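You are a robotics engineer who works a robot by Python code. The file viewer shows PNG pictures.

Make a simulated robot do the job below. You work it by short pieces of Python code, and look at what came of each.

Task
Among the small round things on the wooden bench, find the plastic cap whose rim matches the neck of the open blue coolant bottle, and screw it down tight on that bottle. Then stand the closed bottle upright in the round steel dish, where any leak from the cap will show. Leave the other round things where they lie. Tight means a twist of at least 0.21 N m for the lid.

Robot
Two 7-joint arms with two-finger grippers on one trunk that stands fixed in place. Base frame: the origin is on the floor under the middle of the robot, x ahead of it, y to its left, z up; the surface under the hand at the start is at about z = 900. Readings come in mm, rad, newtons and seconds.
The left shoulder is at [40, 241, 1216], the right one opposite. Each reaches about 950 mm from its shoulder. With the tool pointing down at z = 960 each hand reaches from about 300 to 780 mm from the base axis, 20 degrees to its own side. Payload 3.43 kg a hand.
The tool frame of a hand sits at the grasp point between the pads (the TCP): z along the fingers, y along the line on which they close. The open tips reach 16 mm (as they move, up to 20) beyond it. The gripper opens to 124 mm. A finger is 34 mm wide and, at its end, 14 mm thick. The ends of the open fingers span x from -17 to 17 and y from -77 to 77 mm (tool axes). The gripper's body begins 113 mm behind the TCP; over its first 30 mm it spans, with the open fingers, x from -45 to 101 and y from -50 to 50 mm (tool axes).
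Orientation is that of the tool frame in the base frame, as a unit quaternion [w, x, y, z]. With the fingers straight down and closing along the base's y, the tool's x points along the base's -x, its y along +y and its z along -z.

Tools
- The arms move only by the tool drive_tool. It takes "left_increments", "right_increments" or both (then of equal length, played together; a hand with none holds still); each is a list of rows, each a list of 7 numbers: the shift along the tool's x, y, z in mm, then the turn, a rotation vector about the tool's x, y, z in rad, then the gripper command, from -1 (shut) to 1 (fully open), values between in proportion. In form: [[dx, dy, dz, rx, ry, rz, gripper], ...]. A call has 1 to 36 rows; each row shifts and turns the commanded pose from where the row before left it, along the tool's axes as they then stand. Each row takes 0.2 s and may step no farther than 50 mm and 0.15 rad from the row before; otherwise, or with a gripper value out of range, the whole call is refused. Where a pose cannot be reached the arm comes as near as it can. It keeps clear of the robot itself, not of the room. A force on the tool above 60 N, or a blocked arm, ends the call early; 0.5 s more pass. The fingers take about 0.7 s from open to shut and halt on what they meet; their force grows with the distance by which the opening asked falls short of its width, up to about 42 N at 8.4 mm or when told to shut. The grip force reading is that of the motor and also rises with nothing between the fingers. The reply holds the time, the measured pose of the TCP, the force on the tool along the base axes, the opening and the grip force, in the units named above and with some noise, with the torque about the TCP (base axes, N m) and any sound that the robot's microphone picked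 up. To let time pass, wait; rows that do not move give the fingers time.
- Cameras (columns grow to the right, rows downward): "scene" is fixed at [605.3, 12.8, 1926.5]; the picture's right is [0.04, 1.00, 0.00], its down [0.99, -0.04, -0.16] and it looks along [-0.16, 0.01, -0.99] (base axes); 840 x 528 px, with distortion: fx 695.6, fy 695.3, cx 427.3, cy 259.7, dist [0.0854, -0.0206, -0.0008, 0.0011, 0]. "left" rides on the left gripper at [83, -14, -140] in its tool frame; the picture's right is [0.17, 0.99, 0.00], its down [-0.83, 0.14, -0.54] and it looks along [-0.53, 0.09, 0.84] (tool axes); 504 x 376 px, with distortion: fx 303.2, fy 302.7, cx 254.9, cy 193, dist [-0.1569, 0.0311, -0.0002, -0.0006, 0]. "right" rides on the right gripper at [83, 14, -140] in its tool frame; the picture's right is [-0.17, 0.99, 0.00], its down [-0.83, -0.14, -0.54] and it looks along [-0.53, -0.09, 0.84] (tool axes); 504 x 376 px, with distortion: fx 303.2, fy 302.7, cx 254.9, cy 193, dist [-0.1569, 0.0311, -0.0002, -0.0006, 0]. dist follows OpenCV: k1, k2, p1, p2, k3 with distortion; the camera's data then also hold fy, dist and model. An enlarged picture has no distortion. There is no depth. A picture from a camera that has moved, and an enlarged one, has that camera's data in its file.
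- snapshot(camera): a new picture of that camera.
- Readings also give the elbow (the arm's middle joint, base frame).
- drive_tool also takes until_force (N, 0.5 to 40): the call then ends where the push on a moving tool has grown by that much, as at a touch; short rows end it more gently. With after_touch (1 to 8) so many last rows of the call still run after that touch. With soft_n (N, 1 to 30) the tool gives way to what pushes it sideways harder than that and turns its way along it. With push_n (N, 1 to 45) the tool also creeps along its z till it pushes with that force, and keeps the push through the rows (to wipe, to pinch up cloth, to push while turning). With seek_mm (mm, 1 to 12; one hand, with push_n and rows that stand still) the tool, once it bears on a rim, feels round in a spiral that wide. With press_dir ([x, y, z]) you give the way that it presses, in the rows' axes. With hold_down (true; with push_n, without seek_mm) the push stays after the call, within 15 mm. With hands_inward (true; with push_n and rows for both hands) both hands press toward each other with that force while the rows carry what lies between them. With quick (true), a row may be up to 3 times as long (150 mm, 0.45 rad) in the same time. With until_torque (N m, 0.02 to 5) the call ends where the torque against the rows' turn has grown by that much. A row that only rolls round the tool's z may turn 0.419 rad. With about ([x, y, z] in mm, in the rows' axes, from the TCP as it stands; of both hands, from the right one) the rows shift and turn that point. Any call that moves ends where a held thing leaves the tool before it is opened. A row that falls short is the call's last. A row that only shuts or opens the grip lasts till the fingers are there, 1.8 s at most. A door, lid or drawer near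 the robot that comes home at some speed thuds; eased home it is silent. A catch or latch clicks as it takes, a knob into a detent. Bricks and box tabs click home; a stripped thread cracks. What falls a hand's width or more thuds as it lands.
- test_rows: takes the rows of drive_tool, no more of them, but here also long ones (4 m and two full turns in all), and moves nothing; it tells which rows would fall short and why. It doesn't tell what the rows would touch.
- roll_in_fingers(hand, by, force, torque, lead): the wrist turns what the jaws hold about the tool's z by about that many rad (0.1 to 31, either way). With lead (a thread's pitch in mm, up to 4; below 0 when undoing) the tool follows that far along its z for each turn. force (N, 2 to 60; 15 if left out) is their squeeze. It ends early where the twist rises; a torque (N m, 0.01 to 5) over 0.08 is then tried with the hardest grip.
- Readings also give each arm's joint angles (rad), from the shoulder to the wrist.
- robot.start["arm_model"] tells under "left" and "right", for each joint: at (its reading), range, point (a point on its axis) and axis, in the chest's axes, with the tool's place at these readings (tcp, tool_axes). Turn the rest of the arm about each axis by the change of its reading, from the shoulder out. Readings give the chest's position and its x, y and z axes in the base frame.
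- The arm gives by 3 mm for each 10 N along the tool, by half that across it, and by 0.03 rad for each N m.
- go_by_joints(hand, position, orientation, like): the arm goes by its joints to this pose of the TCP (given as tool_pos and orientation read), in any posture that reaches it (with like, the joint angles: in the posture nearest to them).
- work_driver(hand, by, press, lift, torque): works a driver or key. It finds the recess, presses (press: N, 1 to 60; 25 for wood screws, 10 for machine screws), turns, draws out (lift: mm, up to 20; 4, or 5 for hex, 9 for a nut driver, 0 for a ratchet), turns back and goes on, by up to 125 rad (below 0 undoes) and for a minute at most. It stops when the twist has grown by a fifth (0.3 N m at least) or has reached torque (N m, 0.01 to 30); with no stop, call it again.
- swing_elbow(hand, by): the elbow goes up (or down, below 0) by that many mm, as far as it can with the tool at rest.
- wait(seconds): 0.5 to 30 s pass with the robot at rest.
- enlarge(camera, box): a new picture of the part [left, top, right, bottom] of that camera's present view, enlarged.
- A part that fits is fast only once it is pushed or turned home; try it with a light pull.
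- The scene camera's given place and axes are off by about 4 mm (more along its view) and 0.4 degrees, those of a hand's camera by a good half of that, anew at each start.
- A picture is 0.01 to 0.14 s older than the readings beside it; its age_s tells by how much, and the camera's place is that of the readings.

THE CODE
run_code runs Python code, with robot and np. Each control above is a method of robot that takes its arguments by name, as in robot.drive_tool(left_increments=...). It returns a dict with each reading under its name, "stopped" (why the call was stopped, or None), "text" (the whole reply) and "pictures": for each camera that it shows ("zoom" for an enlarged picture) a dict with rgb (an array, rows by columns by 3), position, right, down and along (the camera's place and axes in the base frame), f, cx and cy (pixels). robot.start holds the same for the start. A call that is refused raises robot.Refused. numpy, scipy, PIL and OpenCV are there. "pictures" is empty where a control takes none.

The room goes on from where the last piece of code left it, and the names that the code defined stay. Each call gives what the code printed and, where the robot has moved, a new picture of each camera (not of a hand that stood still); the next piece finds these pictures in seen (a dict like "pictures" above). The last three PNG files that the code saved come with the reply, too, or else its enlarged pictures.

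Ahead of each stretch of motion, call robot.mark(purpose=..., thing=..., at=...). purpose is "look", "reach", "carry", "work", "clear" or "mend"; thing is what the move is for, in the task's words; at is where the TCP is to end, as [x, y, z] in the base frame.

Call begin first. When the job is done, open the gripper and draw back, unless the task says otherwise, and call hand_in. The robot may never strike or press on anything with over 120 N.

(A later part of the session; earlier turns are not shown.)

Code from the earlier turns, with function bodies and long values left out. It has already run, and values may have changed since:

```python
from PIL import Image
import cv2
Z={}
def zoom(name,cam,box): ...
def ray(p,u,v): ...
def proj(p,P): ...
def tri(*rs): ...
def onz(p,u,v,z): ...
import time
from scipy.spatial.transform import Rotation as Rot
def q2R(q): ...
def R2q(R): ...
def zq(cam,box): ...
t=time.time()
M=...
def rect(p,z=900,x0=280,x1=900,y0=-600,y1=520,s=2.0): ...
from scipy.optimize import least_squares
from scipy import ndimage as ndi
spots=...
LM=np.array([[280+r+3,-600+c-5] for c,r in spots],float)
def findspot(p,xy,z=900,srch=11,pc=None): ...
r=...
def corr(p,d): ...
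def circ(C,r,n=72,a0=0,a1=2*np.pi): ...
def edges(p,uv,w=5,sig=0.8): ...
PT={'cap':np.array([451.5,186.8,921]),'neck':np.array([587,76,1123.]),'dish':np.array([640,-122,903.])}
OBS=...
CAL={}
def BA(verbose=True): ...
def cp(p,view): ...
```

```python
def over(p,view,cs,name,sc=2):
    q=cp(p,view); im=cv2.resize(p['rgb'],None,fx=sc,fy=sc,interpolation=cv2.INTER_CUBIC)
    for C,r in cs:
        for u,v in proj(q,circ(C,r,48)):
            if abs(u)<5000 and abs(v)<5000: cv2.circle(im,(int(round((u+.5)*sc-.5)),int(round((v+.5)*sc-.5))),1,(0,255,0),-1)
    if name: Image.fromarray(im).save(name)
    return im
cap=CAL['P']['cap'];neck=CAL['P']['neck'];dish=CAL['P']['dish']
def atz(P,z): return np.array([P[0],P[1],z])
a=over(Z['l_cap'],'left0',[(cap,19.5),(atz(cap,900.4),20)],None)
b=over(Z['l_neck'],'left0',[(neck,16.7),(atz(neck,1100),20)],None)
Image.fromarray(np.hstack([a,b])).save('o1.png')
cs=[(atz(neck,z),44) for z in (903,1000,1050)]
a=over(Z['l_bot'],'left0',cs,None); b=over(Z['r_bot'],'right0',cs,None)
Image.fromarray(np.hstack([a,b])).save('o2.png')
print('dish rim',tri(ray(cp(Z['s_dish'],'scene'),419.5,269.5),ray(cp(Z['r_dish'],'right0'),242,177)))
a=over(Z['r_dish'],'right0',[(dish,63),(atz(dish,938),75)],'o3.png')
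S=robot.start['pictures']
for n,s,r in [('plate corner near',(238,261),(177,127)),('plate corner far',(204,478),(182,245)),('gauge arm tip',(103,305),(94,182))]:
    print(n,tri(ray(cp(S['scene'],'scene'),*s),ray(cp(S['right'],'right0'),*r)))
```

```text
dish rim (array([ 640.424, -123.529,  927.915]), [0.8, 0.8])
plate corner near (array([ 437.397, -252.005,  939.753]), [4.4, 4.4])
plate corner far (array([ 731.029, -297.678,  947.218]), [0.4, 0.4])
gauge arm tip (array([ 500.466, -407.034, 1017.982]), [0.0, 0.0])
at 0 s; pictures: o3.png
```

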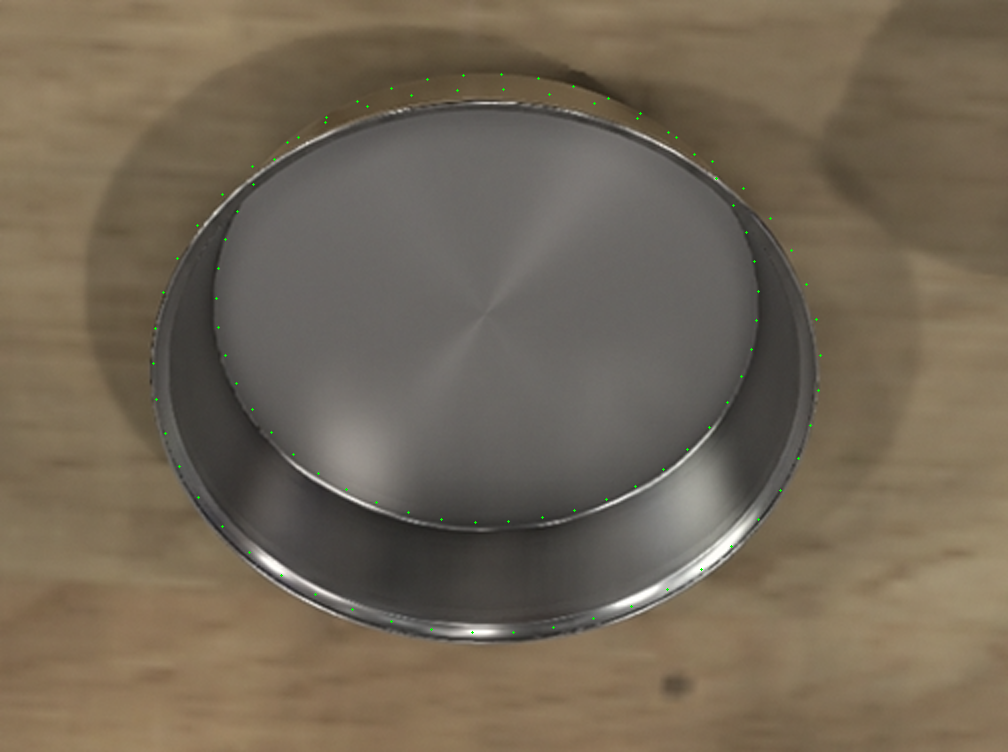

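View /workdir/runs/start0/o1.png

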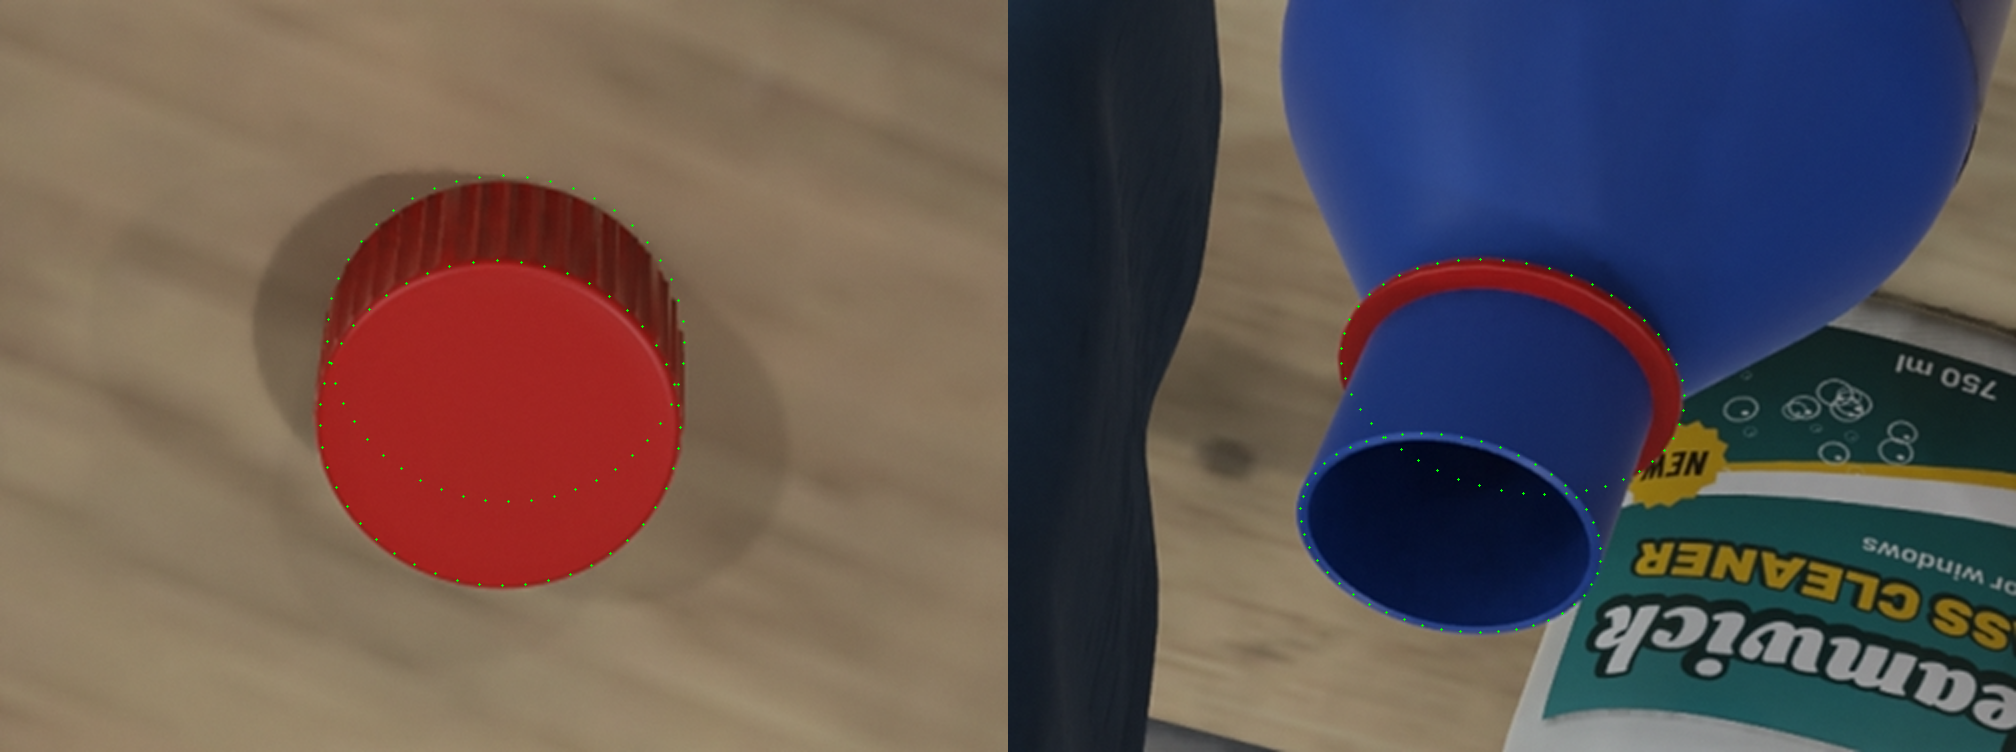

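View /workdir/runs/start0/o2.png

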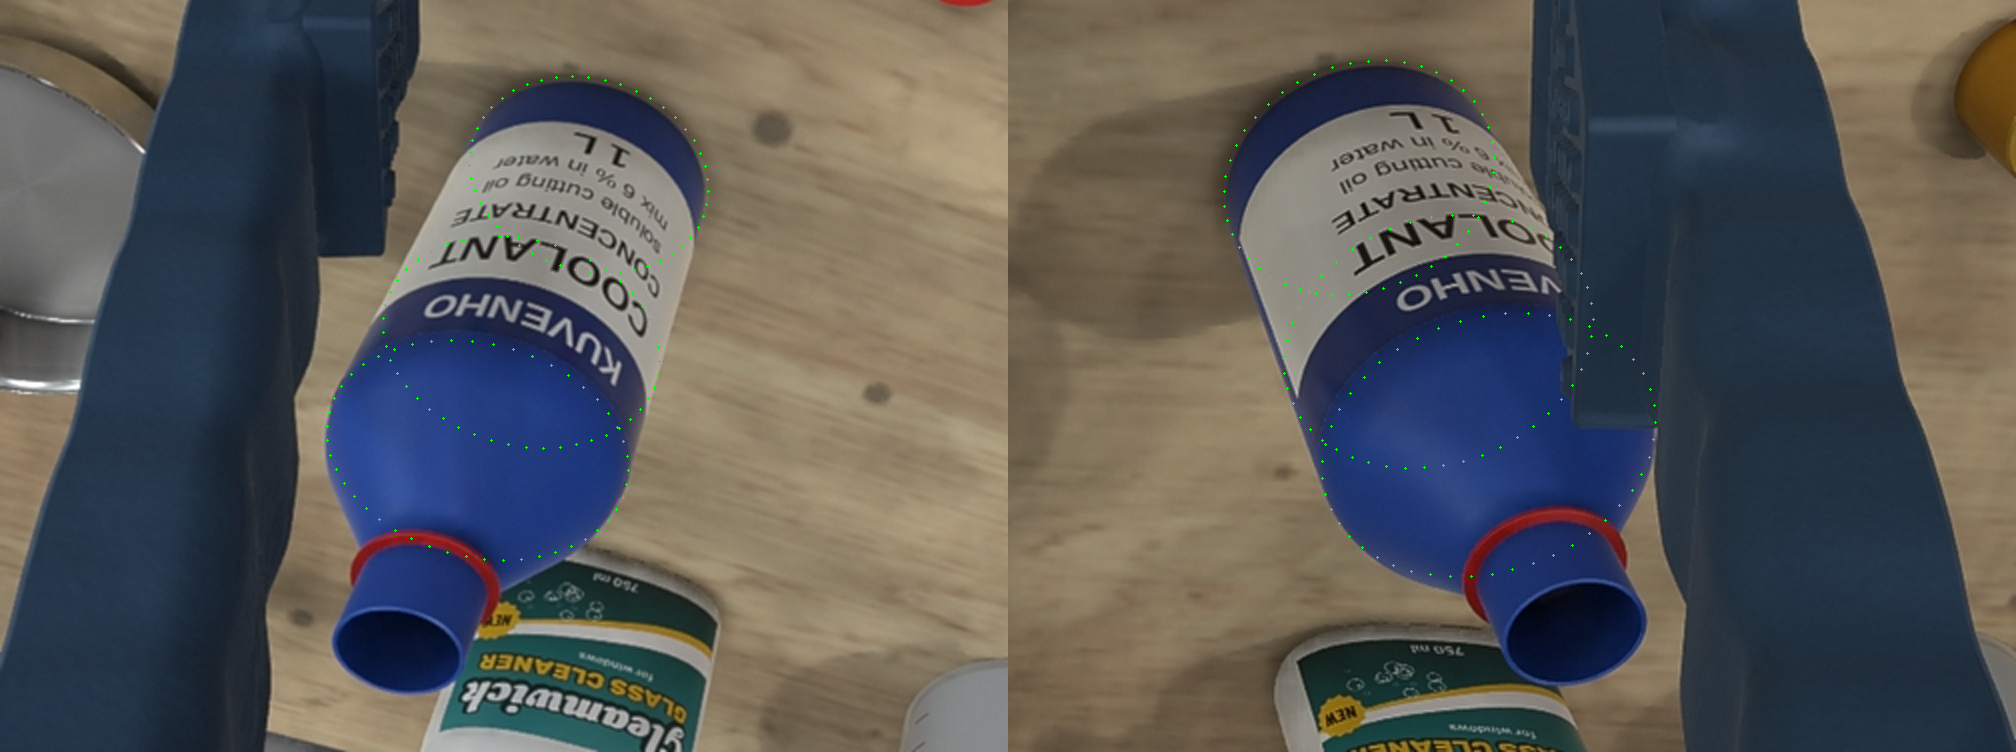

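```python
from scipy.spatial.transform import Slerp
from scipy.interpolate import CubicSpline, PchipInterpolator
AM=robot.start['arm_model']; CH=np.array([0,0,1216.])
def fk(h,q):
    m=AM[h];R=np.eye(3);t=np.zeros(3);pts=[];ax=[]
    for i in range(7):
        a=np.array(m['axis'][i]);a=a/np.linalg.norm(a);p=np.array(m['point'][i])
        pts.append(R@p+t+CH);ax.append(R@a)
        Ri=Rot.from_rotvec(a*(q[i]-m['at'][i])).as_matrix()
        t=t+R@(p-Ri@p);R=R@Ri
    return R@np.array(m['tcp'])+t+CH,R@np.array(m['tool_axes']).T,np.array(pts),np.array(ax)
def ik(h,q,P,R,it=30):
    q=np.array(q,float);rg=np.array(AM[h]['range'])
    for _ in range(it):
        p,r,pts,ax=fk(h,q)
        e=np.r_[(P-p)/300,Rot.from_matrix(R@r.T).as_rotvec()]
        if np.linalg.norm(e)<1e-4:break
        J=np.r_[np.cross(ax,p-pts).T/300,ax.T]
        q=np.clip(q+J.T@np.linalg.solve(J@J.T+1e-3*np.eye(6),e),rg[:,0],rg[:,1])
    return q,np.linalg.norm(e),pts[3]
def Rdown(yaw): return Rot.from_rotvec([0,0,yaw]).as_matrix()@np.diag([-1.,1,-1])
def Rside(yaw,tilt,up=True):
    z=np.array([np.cos(yaw)*np.cos(tilt),np.sin(yaw)*np.cos(tilt),-np.sin(tilt)])
    y=np.array([np.sin(yaw),-np.cos(yaw),0])*(1 if up else -1)
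    return np.c_[np.cross(y,z),y,z]
last=robot.start
def pose(h,r=None):
    r=r or last; return np.array(r[h+'_tool_pos'],float),q2R(r[h+'_orientation'])
def torows(P0,R0,Ps,Rs,gs):
    rows=[];gs=np.broadcast_to(gs,len(Ps))
    for P,R,g in zip(Ps,Rs,gs):
        rows.append([*map(float,R0.T@(P-P0)),*map(float,Rot.from_matrix(R0.T@R).as_rotvec()),float(g)]);P0,R0=P,R
    return rows
def ease(n,a=2.5):
    k=np.arange(n)+.5;v=np.minimum(1,np.minimum(k,n-k)/a);return np.cumsum(v)/v.sum()
def path(Pw,Rw,n,ts=None):
    Pw=np.array(Pw,float)
    if ts is None:
        d=[max(np.linalg.norm(Pw[i+1]-Pw[i])/50,Rot.from_matrix(Rw[i].T@Rw[i+1]).magnitude()/.15,1e-3) for i in range(len(Pw)-1)]
        ts=np.r_[0,np.cumsum(d)]/np.sum(d)
    ts=np.array(ts,float);ts[-1]=1;s=np.clip(ease(n),0,1)
    Ps=PchipInterpolator(ts,Pw)(s);Rs=Slerp(ts,Rot.from_matrix(np.array(Rw)))(s).as_matrix()
    return Ps,Rs
def sim(h,Ps,Rs,q=None,every=4):
    q=last[h+'_joint angles'] if q is None else q
    for i,(P,R) in enumerate(zip(Ps,Rs)):
        q,e,el=ik(h,q,P,R)
        if (every and i%every==0) or i==len(Ps)-1: print(i,np.round(P),np.round(q,2),round(e,3),np.round(el))
    return q
P0,R0=pose('right')
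B=np.array([589,75,1005.])
for yaw,tilt,up in [(50,10,True),(65,10,True),(50,25,False)]:
    R=Rside(np.radians(yaw),np.radians(tilt),up);P=B-R[:,2]*110
    print(yaw,tilt,up,Rot.from_matrix(R0.T@R).as_rotvec())
    Ps,Rs=path([P0,P],[R0,R],24);sim('right',Ps,Rs)
    print(robot.test_rows(right_increments=torows(P0,R0,list(Ps)+[B,B+[0,0,60],np.array([639,-122,1065]),np.array([639,-122,1012])],list(Rs)+[R]*4,1))['text'])
```

```text
50 10 True [-1.585  0.649  1.89 ]
0 [ 328.  -93. 1350.] [ 2.43  0.52 -1.49  1.74 -1.6   2.38 -2.72] 0.0 [ 256. -398. 1469.]
4 [ 361.  -79. 1295.] [ 2.14  0.65 -1.35  1.84 -1.49  2.07 -2.2 ] 0.0 [ 297. -439. 1389.]
8 [ 396.  -63. 1234.] [ 1.85  0.81 -1.26  1.98 -1.43  1.66 -1.72] 0.0 [ 301. -486. 1301.]
12 [ 432.  -47. 1173.] [ 1.56  0.95 -1.22  2.13 -1.44  1.19 -1.28] 0.0 [ 277. -522. 1225.]
16 [ 468.  -31. 1112.] [ 1.3   1.02 -1.26  2.24 -1.68  0.67 -0.7 ] 0.0 [ 251. -538. 1168.]
20 [ 503.  -15. 1051.] [ 0.86  0.92 -1.1   2.27 -2.59  0.53  0.23] 0.0 [ 234. -516. 1066.]
23 [ 519.   -8. 1024.] [ 0.54  0.75 -0.87  2.25 -2.86  0.63  0.32] 0.001 [ 203. -473.  983.]
every row is in reach
65 10 True [-1.422  0.814  1.697]
0 [ 329.  -93. 1350.] [ 2.43  0.52 -1.5   1.74 -1.6   2.39 -2.73] 0.0 [ 256. -397. 1470.]
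4 [ 365.  -81. 1295.] [ 2.15  0.63 -1.39  1.8  -1.5   2.12 -2.29] 0.0 [ 299. -433. 1393.]
8 [ 405.  -68. 1234.] [ 1.87  0.77 -1.3   1.88 -1.4   1.77 -1.89] 0.0 [ 310. -474. 1307.]
12 [ 445.  -55. 1173.] [ 1.59  0.89 -1.25  1.96 -1.33  1.36 -1.57] 0.0 [ 294. -507. 1229.]
16 [ 485.  -42. 1112.] [ 1.31  0.96 -1.23  2.02 -1.28  0.91 -1.27] 0.0 [ 269. -525. 1165.]
20 [ 525.  -29. 1051.] [ 1.07  0.95 -1.26  2.03 -1.3   0.42 -0.92] 0.0 [ 252. -523. 1111.]
23 [ 543.  -23. 1024.] [ 1.05  0.93 -1.37  2.01 -1.38  0.15 -0.64] 0.0 [ 254. -517. 1100.]
every row is in reach
50 25 False [-0.439 -1.073 -0.693]
0 [ 328.  -93. 1350.] [ 2.44  0.52 -1.5   1.75 -1.61  2.38 -2.74] 0.0 [ 254. -397. 1472.]
4 [ 361.  -77. 1300.] [ 2.3   0.58 -1.41  1.93 -1.67  2.11 -2.6 ] 0.0 [ 278. -418. 1434.]
8 [ 398.  -60. 1244.] [ 2.14  0.66 -1.38  2.13 -1.81  1.83 -2.51] 0.0 [ 297. -441. 1387.]
12 [ 435.  -43. 1188.] [ 1.96  0.73 -1.41  2.29 -2.04  1.56 -2.44] 0.0 [ 308. -464. 1333.]
16 [ 472.  -26. 1132.] [ 1.76  0.8  -1.49  2.37 -2.35  1.28 -2.4 ] 0.0 [ 312. -483. 1269.]
20 [ 508.   -9. 1077.] [ 1.5   0.85 -1.55  2.33 -2.68  0.96 -2.38] 0.0 [ 306. -495. 1198.]
23 [ 525.   -1. 1051.] [ 1.37  0.85 -1.55  2.27 -2.8   0.78 -2.37] 0.0 [ 301. -495. 1165.]
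every row is in reach
at 0 s; pictures: scene
```

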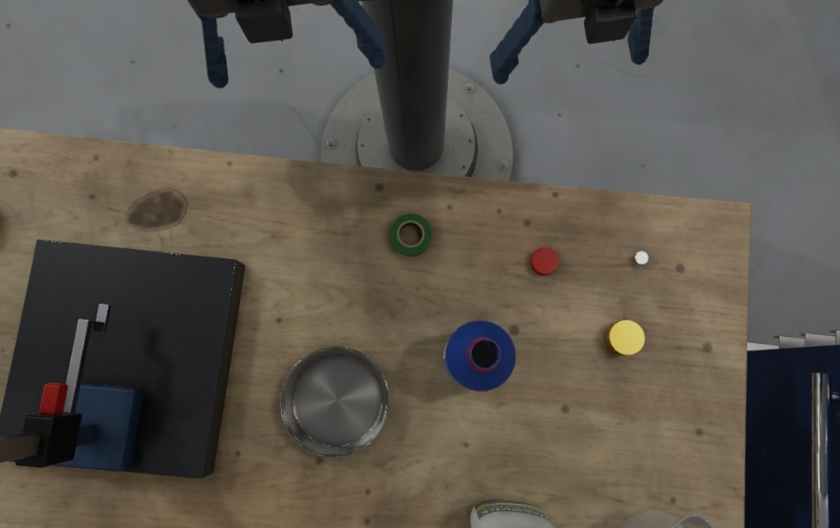

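```python
def ikz(h,q,P,R,ez):
    rg=np.array(AM[h]['range'])
    def f(q):
        p,r,pts,ax=fk(h,q);return np.r_[(P-p)/300,Rot.from_matrix(R@r.T).as_rotvec(),(pts[3][2]-ez)/3000]
    s=least_squares(f,np.clip(q,rg[:,0]+.01,rg[:,1]-.01),bounds=(rg[:,0],rg[:,1]),max_nfev=40)
    return s.x,np.linalg.norm(s.fun[:6]),fk(h,s.x)[2][3]
D=np.array([639,-122,1015.])
for up,tilts in ((False,(25,35)),(True,(15,))):
  for tilt in tilts:
    for yaw in (35,50,65,80):
        R=Rside(np.radians(yaw),np.radians(tilt),up)
        for nm,P in (('B',B),('D',D)):
            s=''
            for ez in (1020,1150):
                q,e,el=ikz('right',[1,.85,-1.2,2,-2,.8,-2.3 if not up else 0],P,R,ez)
                s+=f' | {np.round(q,1)} {e:.3f} {np.round(el)}'
            print(up,tilt,yaw,nm,s)
```

```text
False 25 35 B  | [ 1.3  0.5 -1.5  1.9 -2.9  1.  -2.4] 0.155 [ 363. -396. 1132.] | [ 1.4  0.5 -1.6  1.9 -2.9  1.  -2.2] 0.153 [ 372. -392. 1170.]
False 25 35 D  | [ 0.7  0.8 -0.8  2.  -2.7  1.  -3. ] 0.000 [ 239. -484. 1025.] | [ 1.3  1.  -1.5  2.  -2.8  0.7 -2.4] 0.000 [ 267. -523. 1150.]
False 25 50 B  | [ 0.9  0.5 -1.1  1.9 -2.8  1.  -2.9] 0.000 [ 314. -389. 1020.] | [ 1.3  0.6 -1.6  1.9 -2.9  0.7 -2.3] 0.003 [ 354. -415. 1137.]
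False 25 50 D  | [ 1.4  1.  -1.6  1.9 -2.   0.3 -3. ] 0.023 [ 266. -528. 1173.] | [ 1.5  1.  -1.8  1.9 -1.9  0.2 -3. ] 0.008 [ 271. -527. 1195.]
False 25 65 B  | [ 1.3  0.6 -1.5  1.8 -2.2  0.4 -3. ] 0.013 [ 348. -425. 1134.] | [ 1.4  0.6 -1.6  1.8 -2.1  0.4 -3. ] 0.000 [ 351. -425. 1150.]
False 25 65 D  | [ 1.8  0.8 -2.2  1.6 -2.9 -0.4 -1.7] 0.012 [ 300. -497. 1261.] | [ 1.8  0.8 -2.2  1.6 -2.9 -0.4 -1.7] 0.006 [ 300. -497. 1264.]
False 25 80 B  | [ 1.7  0.5 -2.1  1.6 -2.9 -0.4 -1.7] 0.012 [ 375. -388. 1251.] | [ 1.7  0.5 -2.1  1.6 -2.9 -0.4 -1.7] 0.005 [ 375. -388. 1254.]
False 25 80 D  | [ 1.7  0.8 -2.2  1.4 -2.9 -0.9 -1.5] 0.010 [ 324. -473. 1247.] | [ 1.7  0.8 -2.2  1.4 -2.9 -0.9 -1.5] 0.004 [ 324. -473. 1249.]
False 35 35 B  | [ 1.4  0.5 -1.6  1.9 -2.9  1.2 -2.3] 0.034 [ 379. -373. 1162.] | [ 1.5  0.4 -1.7  2.  -2.9  1.1 -2.2] 0.019 [ 385. -368. 1201.]
False 35 35 D  | [ 0.9  0.8 -0.9  2.  -2.6  1.1 -3. ] 0.003 [ 271. -489. 1072.] | [ 1.3  0.9 -1.4  2.  -2.5  0.9 -2.7] 0.000 [ 282. -510. 1150.]
False 35 50 B  | [ 1.   0.5 -1.1  1.9 -2.7  1.2 -3. ] 0.002 [ 340. -377. 1053.] | [ 1.4  0.5 -1.5  1.9 -2.6  0.9 -2.6] 0.000 [ 365. -399. 1150.]
False 35 50 D  | [ 1.6  0.9 -1.8  1.9 -2.   0.5 -3. ] 0.035 [ 285. -515. 1220.] | [ 1.7  0.9 -2.   1.9 -1.9  0.4 -3. ] 0.021 [ 289. -510. 1244.]
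False 35 65 B  | [ 1.5  0.6 -1.7  1.8 -2.1  0.6 -3. ] 0.022 [ 366. -409. 1184.] | [ 1.5  0.6 -1.7  1.8 -2.   0.5 -3. ] 0.008 [ 368. -407. 1203.]
False 35 65 D  | [ 2.   0.8 -2.4  1.9 -1.7  0.  -3. ] 0.196 [ 303. -479. 1312.] | [ 2.   0.7 -2.5  1.6 -2.9 -0.4 -1.5] 0.008 [ 314. -461. 1325.]
False 35 80 B  | [ 1.9  0.4 -2.3  1.6 -2.9 -0.4 -1.5] 0.014 [ 378. -349. 1313.] | [ 1.9  0.4 -2.3  1.6 -2.9 -0.4 -1.5] 0.008 [ 377. -348. 1316.]
False 35 80 D  | [ 1.9  0.7 -2.4  1.4 -2.9 -0.9 -1.4] 0.012 [ 334. -446. 1299.] | [ 1.9  0.7 -2.4  1.4 -2.9 -0.9 -1.4] 0.007 [ 333. -446. 1302.]
True 15 35 B  | [ 0.2 -0.  -0.4  1.9 -2.9  1.  -0.6] 0.187 [ 158. -224.  868.] | [ 0.3  0.  -0.4  1.9 -2.9  1.  -0.5] 0.187 [ 168. -239.  871.]
True 15 35 D  | [ 0.7  0.8 -0.8  2.  -2.8  0.6  0.4] 0.000 [ 218. -496. 1020.] | [ 0.8  0.9 -1.   2.  -2.9  0.6  0.6] 0.012 [ 230. -513. 1059.]
True 15 50 B  | [ 0.8  0.5 -1.   1.9 -2.9  0.7  0.3] 0.005 [ 287. -395.  991.] | [ 0.9  0.5 -1.1  1.9 -2.9  0.7  0.4] 0.022 [ 300. -407. 1016.]
True 15 50 D  | [ 0.7  0.8 -0.7  1.8 -1.9  0.6 -0.5] 0.000 [ 220. -495. 1020.] | [ 1.3  1.  -1.6  1.8 -1.8  0.1 -0. ] 0.000 [ 254. -532. 1150.]
True 15 65 B  | [ 0.9  0.6 -1.1  1.8 -2.1  0.5 -0.3] 0.000 [ 301. -411. 1020.] | [ 1.4  0.6 -1.7  1.8 -2.9  0.1  1. ] 0.000 [ 347. -432. 1147.]
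True 15 65 D  | [ 0.7  0.8 -0.7  1.6 -1.5  0.9 -1.2] 0.000 [ 242. -478. 1020.] | [ 1.3  0.9 -1.6  1.6 -0.5  0.5 -1.6] 0.000 [ 270. -521. 1150.]
True 15 80 B  | [ 0.9  0.5 -1.   1.6 -1.5  0.8 -1.1] 0.000 [ 313. -391. 1020.] | [ 1.4  0.6 -1.7  1.6 -0.4  0.4 -1.6] 0.000 [ 355. -419. 1150.]
True 15 80 D  | [ 0.8  0.6 -0.6  1.3 -1.5  1.4 -1.6] 0.000 [ 280. -439. 1020.] | [ 1.3  0.8 -1.6  1.3 -0.6  1.  -1.9] 0.000 [ 301. -491. 1150.]
at 0 s; pictures: none, as the robot has not moved
```

```python
from scipy.spatial import cKDTree
def boxpts(x,y,z,s=12):
    g=np.meshgrid(*[np.linspace(a,b,max(2,int((b-a)/s)+1)) for a,b in (x,y,z)],indexing='ij');return np.stack(g,-1).reshape(-1,3)
def handpts(w):
    return np.r_[boxpts((-17,17),(w/2,w/2+15),(-30,20)),boxpts((-17,17),(-w/2-15,-w/2),(-30,20)),boxpts((-17,17),(w/2,w/2+35),(-113,-30)),boxpts((-17,17),(-w/2-35,-w/2),(-113,-30)),boxpts((-45,105),(-50,50),(-175,-113)),boxpts((-50,50),(-50,50),(-280,-175))]
def clear(PL,RL,wl,PR,RR,wr):
    a=handpts(wl)@RL.T+PL;b=handpts(wr)@RR.T+PR
    return cKDTree(a).query(b)[0].min()
def botclear(P,R,w,C=(589,75)):
    a=handpts(w)@R.T+P;r=np.hypot(a[:,0]-C[0],a[:,1]-C[1]);rb=np.interp(a[:,2],[900,1055,1100,1123],[44,44,20,20])
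    return np.hypot(np.maximum(r-rb,0),np.maximum(a[:,2]-1123,0)).min()
B=np.array([589,75,995.]);RB=Rside(np.radians(70),np.radians(16))
PL0,RL0=pose('left');PR0,RR0=pose('right')
n=27
yaw0=0.096;yawC=3.55
PLs,_=path([PL0,[390,205,1150],[453,186,990]],[RL0]*3,n,ts=[0,.5,1])
RLs=[Rdown(yaw0+(yawC-yaw0)*s) for s in ease(n)]
Ppre=B-RB[:,2]*105
PRs,_=path([PR0,[450,-105,1170],Ppre],[RR0]*3,n,ts=[0,.5,1]);_,RRs=path([PR0,Ppre],[RR0,RB],n)
gl=1-0.9*ease(n)
for i in range(0,n,2): print(i,round(clear(PLs[i],RLs[i],62*(1+gl[i]),PRs[i],RRs[i],124)),round(botclear(PLs[i],RLs[i],62*(1+gl[i]))),round(botclear(PRs[i],RRs[i],124)))
print('at grasp',clear(np.array([453,186,924]),Rdown(yawC),68,B,RB,124),botclear(np.array([453,186,924]),Rdown(yawC),68))
print('screwing',min(clear(np.array([589,75,1127]),Rdown(a),48,B,RB,88) for a in np.arange(0,6.3,.2)))
q=sim('left',PLs,RLs,every=9);sim('right',PRs,RRs,every=9)
sim('left',np.linspace([453,186,990],[589,75,1140],12),[Rdown(a) for a in np.linspace(yawC,5.5,12)],q,every=0)
rowsL=torows(PL0,RL0,PLs,RLs,gl);rowsR=torows(PR0,RR0,PRs,RRs,1)
print(np.linalg.norm(np.array(rowsL)[:,3:6],axis=1).max())
print(robot.test_rows(left_increments=rowsL,right_increments=rowsR)['text'])
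```

```text
0 67 274 321
2 83 244 292
4 110 213 256
6 132 193 222
8 136 179 190
10 149 167 164
12 167 165 144
14 184 155 130
16 184 134 114
18 184 112 103
20 168 80 95
22 136 66 71
24 104 71 57
26 91 64 55
at grasp 29.568378581673247 61.885425389227976
screwing 35.07787753480559
0 [ 300.  165. 1268.] [ 2.22  0.77 -1.32  2.1  -1.69  2.39 -2.4 ] 0.0 [ 262.  475. 1393.]
9 [ 367.  201. 1188.] [ 2.    0.88 -1.38  2.13 -1.91  2.34 -1.32] 0.0 [ 272.  504. 1328.]
18 [ 421.  202. 1084.] [ 1.66  0.87 -1.33  2.11 -2.18  2.26 -0.09] 0.0 [ 298.  502. 1246.]
26 [453. 186. 990.] [ 1.36  0.79 -1.25  2.05 -2.43  2.24  0.84] 0.0 [ 314.  482. 1166.]
0 [ 329.  -94. 1349.] [ 2.43  0.52 -1.5   1.74 -1.6   2.39 -2.73] 0.0 [ 255. -398. 1470.]
9 [ 417. -105. 1218.] [ 1.89  0.82 -1.37  1.85 -1.44  1.85 -2.03] 0.0 [ 297. -487. 1308.]
18 [ 499.  -84. 1100.] [ 1.39  0.98 -1.29  1.9  -1.23  1.11 -1.48] 0.0 [ 266. -529. 1183.]
26 [ 554.  -20. 1024.] [ 1.14  0.89 -1.38  1.93 -1.26  0.36 -0.83] 0.0 [ 273. -507. 1116.]
11 [ 589.   75. 1140.] [ 1.61  0.27 -1.12  1.28 -2.85  2.73  2.18] 0.0 [ 400.  311. 1242.]
0.1404065040650409
every row is in reach
at 0 s; pictures: scene
```

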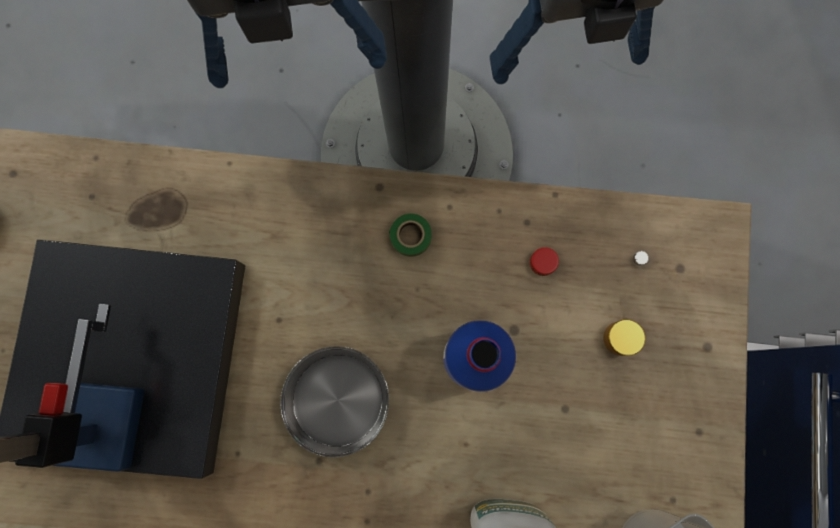

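```python
CMD={'left':pose('left'),'right':pose('right')}
def go(h,Ps,Rs,g,**kw):
    global last
    rows=torows(*CMD[h],Ps,Rs,g)
    last=robot.drive_tool(**{h+'_increments':rows},**kw)
    CMD[h]=(np.array(Ps[-1],float),np.array(Rs[-1]))
    print(last['text'])
    P,R=pose(h);print('meas-cmd',P-CMD[h][0],Rot.from_matrix(R@CMD[h][1].T).as_rotvec())
    return last
robot.mark(purpose='reach',thing='blue coolant bottle',at=[float(v) for v in B])
go('right',PRs,RRs,1)
```

```text
time_s: 5.9
left_tool_pos: [298.0, 164.2, 1270.0]
left_orientation: [-0.001, -0.048, 0.999, -0.001]
left_contact_force: [0.5, 0.8, -0.2]
left_moment: [0.0, -0.01, -0.01]
left_width: 124.1
left_finger_force: 0.0
left_joint angles: [2.218, 0.766, -1.319, 2.101, -1.681, 2.393, -2.424]
left_elbow: [264.3, 475.0, 1392.3]
right_tool_pos: [555.6, -19.7, 1022.4]
right_orientation: [-0.346, 0.654, 0.457, 0.494]
right_contact_force: [0.4, 0.6, -0.2]
right_moment: [0.01, 0.01, -0.01]
right_width: 123.9
right_finger_force: 0.2
right_joint angles: [1.131, 0.89, -1.368, 1.923, -1.26, 0.361, -0.831]
right_elbow: [272.9, -506.1, 1112.4]
right joints allow a turn about the tool's z of: [6.109, -2.269]
chest position: [0.8, -0.5, 1216.2]
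chest axes: [[1.0, 0.0, 0.0], [0.0, 1.0, 0.0], [0.0, 0.0, 1.0]]
meas-cmd [ 1.121  0.146 -1.542] [ 0.003 -0.    -0.001]
at 6 s; pictures: scene, right
```

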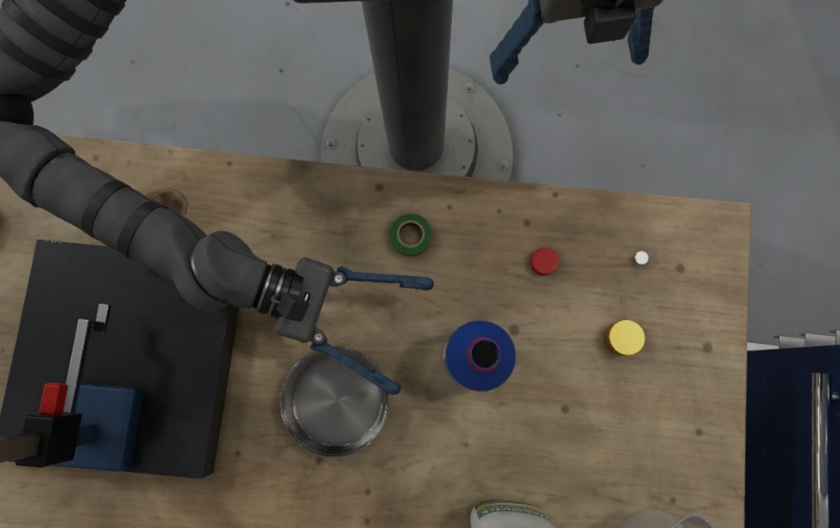

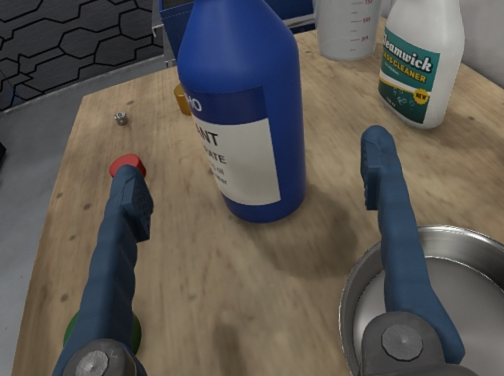

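```python
def addview(view,boxes,extra=()):
    cam=view.rstrip('0123456789')
    M[view]=[zq(cam,b) for b in boxes]+list(extra)
    for p in M[view]:
        pc=cp(p,view)
        for i,xy in enumerate(CAL['L']):
            r=findspot(p,xy,CAL['zt'],7,pc)
            if r is not None:
                OBS.append((view,cam,p,'lm',i,r[0])); print(view,i,np.round(r[1][:2]-xy,1),round(r[2],1))
addview('right1',[[20,80,200,215],[0,190,200,340],[270,30,470,180],[270,130,470,280]])
BA()
a=over(seen['right'],'right1',[(atz(CAL['P']['neck'],z),44) for z in (903,995,1050)]+[(atz(CAL['P']['dish'],940),75)],'o1.png')
zoom('s_grip','scene',[290,250,470,410]);zoom('r_b1','right',[150,0,350,230]);
```

```text
right1 4 [-1.3  3.8] 5.0
right1 5 [-1.5  4.1] 4.4
right1 6 [-1.   3.1] 6.7
right1 2 [-1.5  3.7] 4.1
right1 3 [-1.5  3.7] 3.4
right1 4 [-1.3  3.7] 5.0
right1 5 [-1.5  4. ] 4.4
right1 16 [-2.9  0.4] 3.9
scene 7 0.33
scene dish 0.42
right0 dish 0.4
cost 22.142946292067883 zt 900.4686833233375 1.294977815454201
scene [-0.9    1.718 -1.691] [-1.185 -3.603 -2.528] sd [1.106 1.553 1.382] [1.298 0.997 1.244]
left [ 1.772  0.166 -3.808] [ 4.627  1.403 -3.831] sd [0.846 0.692 1.548] [1.191 1.411 1.481]
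right [1.835 0.411 0.209] [-3.33   4.862  2.644] sd [0.784 0.497 1.449] [0.978 0.877 1.253]
left0 [ 0.059  0.006 -0.049] [ 0.463  0.154 -0.395]
right0 [ 0.05  -0.022  0.097] [-1.083  0.439  1.646]
right1 [ 0.01   0.036 -0.094] [ 0.689  0.041 -1.259]
scene [-0.  0. -0.] [-0. -0. -0.]
cap [452.44  187.705 921.897] [0.957 0.839 1.368]
neck [ 589.057   76.905 1123.554] [0.963 0.765 1.249]
dish [ 639.845 -120.355  910.854] [1.01  0.807 1.427]
s_grip (526, 840, 3) 2292.1 575.2 32.0
r_b1 (376, 504, 3) 457.9 260.0 319.1
at 6 s; pictures: o1.png, s_grip.png, r_b1.png
```

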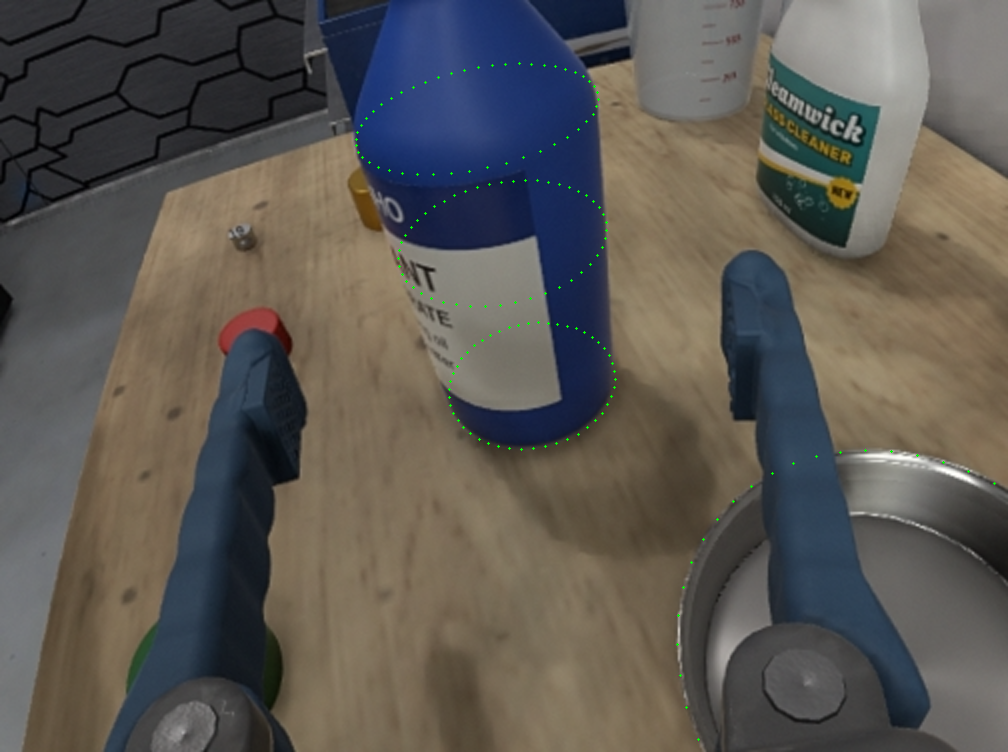

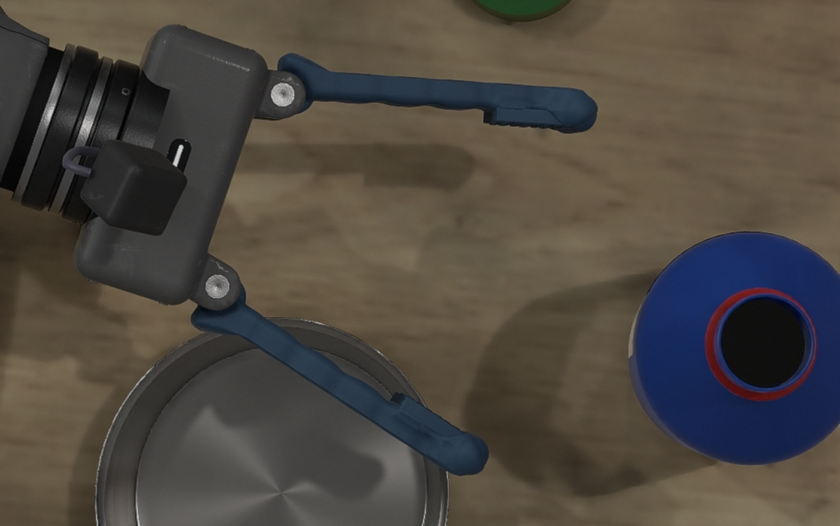

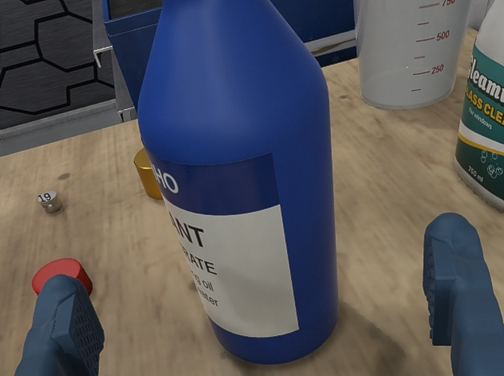

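```python
AX=np.array([589.1,76.8,995.])
hdir=np.array([np.cos(np.radians(70)),np.sin(np.radians(70)),0])
B=AX+hdir*5
def G(w): return np.array(w)/62-1
robot.mark(purpose='reach',thing='blue coolant bottle',at=[float(v) for v in B])
Bc=B-np.array([0.7,-0.2,0])
Ps,Rs=path([CMD['right'][0],Bc],[RB,RB],8)
Ps=list(Ps)+[Bc]*4;Rs=list(Rs)+[RB]*4
go('right',Ps,Rs,G([124,124,124,124,124,120,114,106,96,88,80,80]))
```

```text
time_s: 9.5
left_tool_pos: [297.8, 164.2, 1270.1]
left_orientation: [-0.001, -0.048, 0.999, -0.001]
left_contact_force: [0.1, 0.4, 0.3]
left_mean force: [-0.02, -0.28, -0.16]
left_moment: [-0.04, 0.02, -0.04]
left_width: 124.1
left_finger_force: 0.1
left_joint angles: [2.218, 0.766, -1.319, 2.101, -1.681, 2.393, -2.424]
left_elbow: [261.6, 472.8, 1394.0]
right_tool_pos: [590.0, 81.3, 996.0]
right_orientation: [-0.345, 0.655, 0.457, 0.494]
right_contact_force: [-2.5, 0.5, -0.2]
right_mean force: [-1.32, 0.22, 0.35]
right_moment: [0.06, 0.01, 0.02]
right_width: 88.2
right_finger_force: 39.3
right_joint angles: [1.244, 0.607, -1.553, 1.719, -1.391, 0.204, -0.592]
right_elbow: [343.6, -421.6, 1112.5]
right joints allow a turn about the tool's z of: [6.109, -2.443]
chest position: [0.7, -0.5, 1216.2]
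chest axes: [[1.0, 0.0, 0.0001], [0.0, 1.0, 0.0], [-0.0001, 0.0, 1.0]]
meas-cmd [-0.11  -0.398  1.   ] [ 0.001  0.    -0.003]
at 10 s; pictures: scene, right
```

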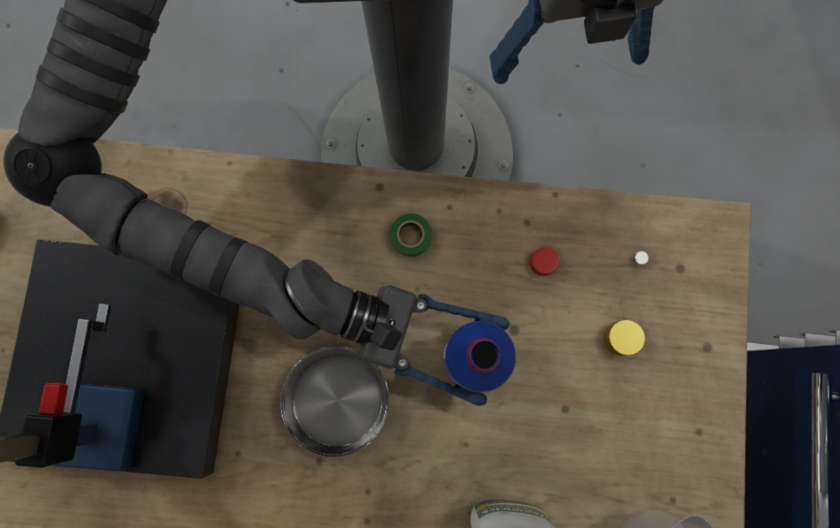

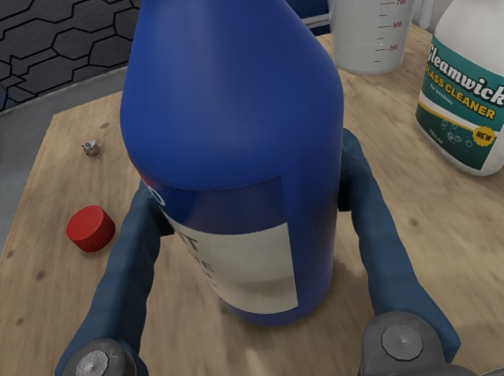

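```python
zoom('s_bot2','scene',[430,300,570,410])
addview('right2',[[0,100,160,220],[0,200,160,330]]); zoom('r_cap2','right',[55,200,130,258])
yawC=3.7;n=28
PL0,RL0=CMD['left']
PLs,_=path([PL0,[392,200,1150],[452.4,187.7,985]],[RL0]*3,n,ts=[0,.5,1])
RLs=[Rdown(yaw0+(yawC-yaw0)*s) for s in ease(n)];gl=1-0.9*ease(n)
c=min(clear(PLs[i],RLs[i],62*(1+gl[i]),*pose('right'),88) for i in range(n));b=min(botclear(PLs[i],RLs[i],62*(1+gl[i])) for i in range(n));print(c,b)
assert c>35 and b>35
robot.mark(purpose='reach',thing='plastic cap',at=[452.4,187.7,924])
go('left',PLs,RLs,gl)
```

```text
s_bot2 (526, 840, 3) 3334.0 73.1 -192.5
right2 6 [ 1.  -2.6] 6.7
right2 4 [ 1.3 -1.6] 5.0
right2 5 [ 1.4 -1.9] 4.4
r_cap2 (376, 504, 3) 1729.0 1235.8 -34.2
42.63635236729846 62.322073724866144
time_s: 15.5
left_tool_pos: [453.3, 187.2, 984.3]
left_orientation: [0.002, 0.962, 0.275, -0.001]
left_contact_force: [-0.6, 0.0, -0.6]
left_moment: [0.01, 0.0, -0.02]
left_width: 69.8
left_finger_force: 0.0
left_joint angles: [1.318, 0.792, -1.222, 2.047, -2.464, 2.257, 0.96]
left_elbow: [314.1, 483.0, 1155.6]
right_tool_pos: [590.2, 81.3, 996.0]
right_orientation: [-0.345, 0.654, 0.458, 0.493]
right_contact_force: [0.1, -0.8, 1.0]
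right_moment: [-0.01, 0.0, 0.05]
right_width: 88.2
right_finger_force: 39.1
right_joint angles: [1.243, 0.607, -1.553, 1.719, -1.391, 0.206, -0.593]
right_elbow: [343.6, -421.6, 1112.5]
left joints allow a turn about the tool's z of: [4.189, -2.269]
chest position: [0.8, -0.5, 1216.2]
chest axes: [[1.0, 0.0, 0.0], [0.0, 1.0, 0.0], [0.0, 0.0, 1.0]]
meas-cmd [ 0.9 -0.5 -0.7] [-0.004  0.001 -0.002]
at 16 s; pictures: scene, left, s_bot2.png, r_cap2.png
```

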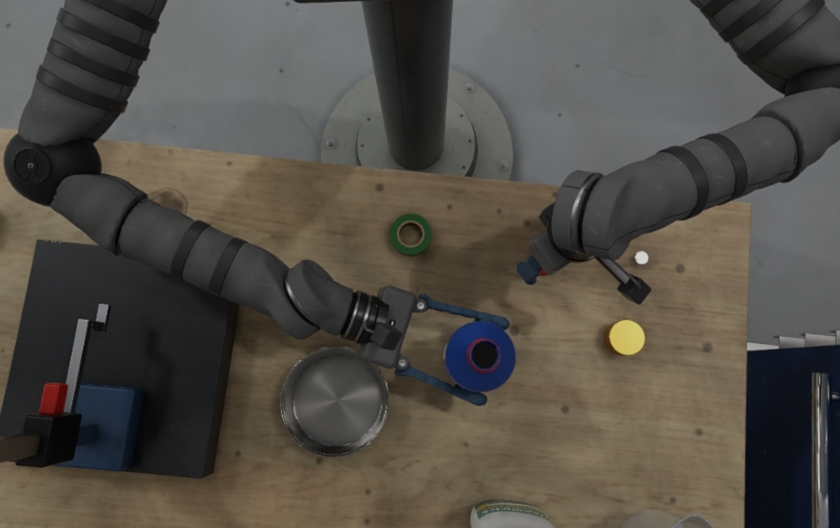

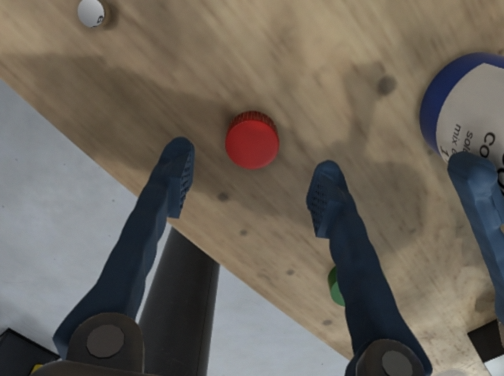

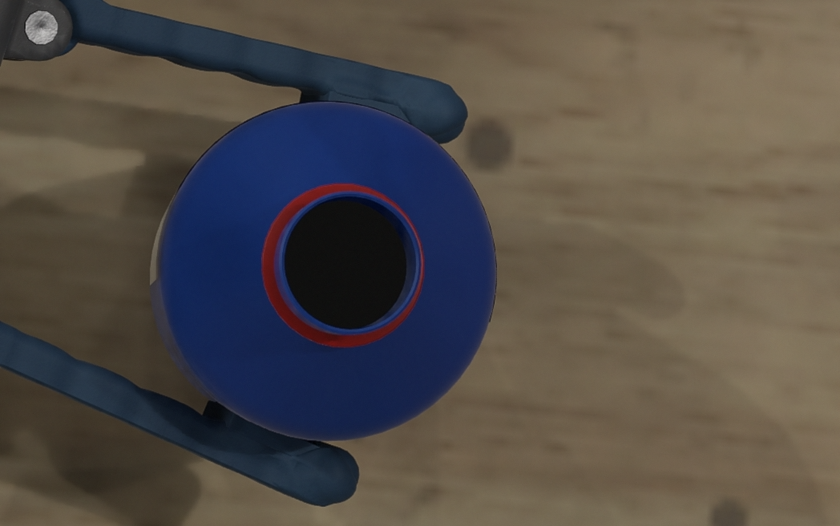

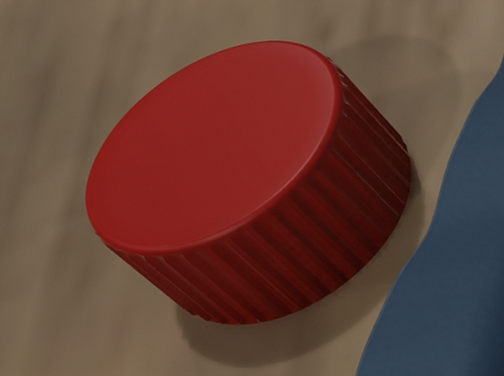

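```python
addview('left1',[[190,90,330,260],[240,220,380,340],[320,30,460,140]])
zoom('l_cap1','left',[210,100,295,180])
BA()
cap=CAL['P']['cap']
a=over(Z['l_cap1'],'left1',[(cap,19.5),(atz(cap,CAL['zt']),19.7)],None)
b=over(Z['r_cap2'],'right2',[(cap,19.5),(atz(cap,CAL['zt']),19.7)],None)
Image.fromarray(np.hstack([a,b])).resize((1400,522)).save('o1.png')
P,R=pose('left');print(R.T@(cap-P))
```

```text
left1 3 [ 0.4 -3.8] 3.5
left1 4 [ 0.8 -3.5] 5.1
left1 1 [ 0.5 -4. ] 6.4
left1 2 [ 0.3 -3.8] 4.2
left1 3 [ 0.3 -3.9] 3.5
left1 10 [-0.3 -3.3] 7.6
l_cap1 (376, 504, 3) 1394.8 263.1 436.2
scene 7 0.34
scene dish 0.41
right0 dish 0.39
cost 31.14071434460665 zt 901.8096201108314 0.6466550392670375
scene [-1.74   0.987 -2.091] [-1.353 -4.093 -2.138] sd [0.969 1.333 0.994] [1.269 0.959 1.132]
left [ 0.087  0.22  -4.737] [ 4.685  0.951 -3.5  ] sd [0.506 0.543 0.72 ] [1.089 1.343 1.34 ]
right [ 1.009  0.689 -1.067] [-2.786  4.642  3.477] sd [0.402 0.423 0.683] [0.92  0.812 1.164]
left0 [ 0.255  0.015 -0.057] [ 0.455  0.745 -0.305]
left1 [-0.251 -0.008 -0.001] [ 0.012 -0.632 -0.059]
right0 [-0.063 -0.003  0.44 ] [-1.665  0.086  1.012]
right1 [ 0.25   0.237 -0.289] [ 0.618  0.971 -1.644]
right2 [-0.145 -0.208 -0.137] [ 0.565 -0.561  0.879]
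scene [-0.  0. -0.] [-0. -0. -0.]
cap [452.079 186.213 923.242] [0.352 0.362 0.804]
neck [ 588.494   75.521 1124.73 ] [0.458 0.387 0.711]
dish [ 639.233 -121.648  912.228] [0.553 0.493 0.886]
[-1.374 -0.009 61.063]
at 16 s; pictures: l_cap1.png, o1.png
```

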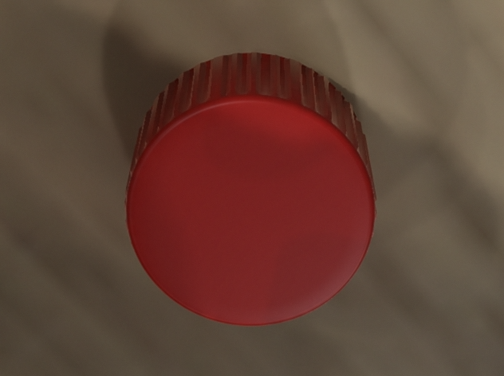

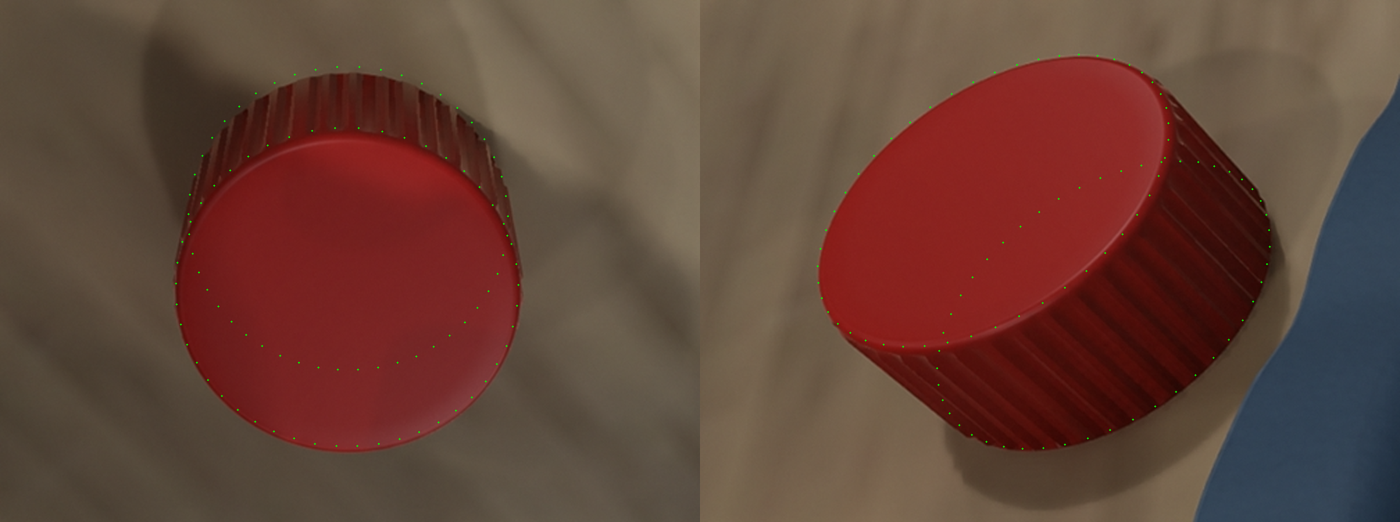

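```python
Pq=np.array([555.6,-19.7,1022.4]);Rq=q2R([-0.346, 0.654, 0.457, 0.494])
for u,v in [(484,121),(520,126),(556,130),(577,133),(598,112),(402,393),(460,431),(477,437),(488,455)]:
    o,d=ray(cp(Z['s_grip'],'scene'),u,v);o=Rq.T@(o-Pq);d=Rq.T@d;print((u,v),o-d*o[0]/d[0])
zoom('l_f1','left',[140,125,220,230]);zoom('l_f2','left',[285,150,365,250]);zoom('r_lf','right',[0,0,200,260]);
```

```text
(484, 121) [  0.    -55.769 -25.5  ]
(520, 126) [  0.    -58.596 -11.04 ]
(556, 130) [  0.    -61.823   3.411]
(577, 133) [  0.    -63.465  11.978]
(598, 112) [  0.    -74.232  17.582]
(402, 393) [  0.     54.792 -22.948]
(460, 431) [ 0.    61.98   3.675]
(477, 437) [ 0.    62.218 10.904]
(488, 455) [ 0.    67.553 17.322]
l_f1 (376, 504, 3) 1054.1 518.7 244.2
l_f2 (376, 504, 3) 1109.1 -10.3 161.4
r_lf (376, 504, 3) 368.7 381.9 283.2
at 16 s; pictures: l_f1.png, l_f2.png, r_lf.png
```

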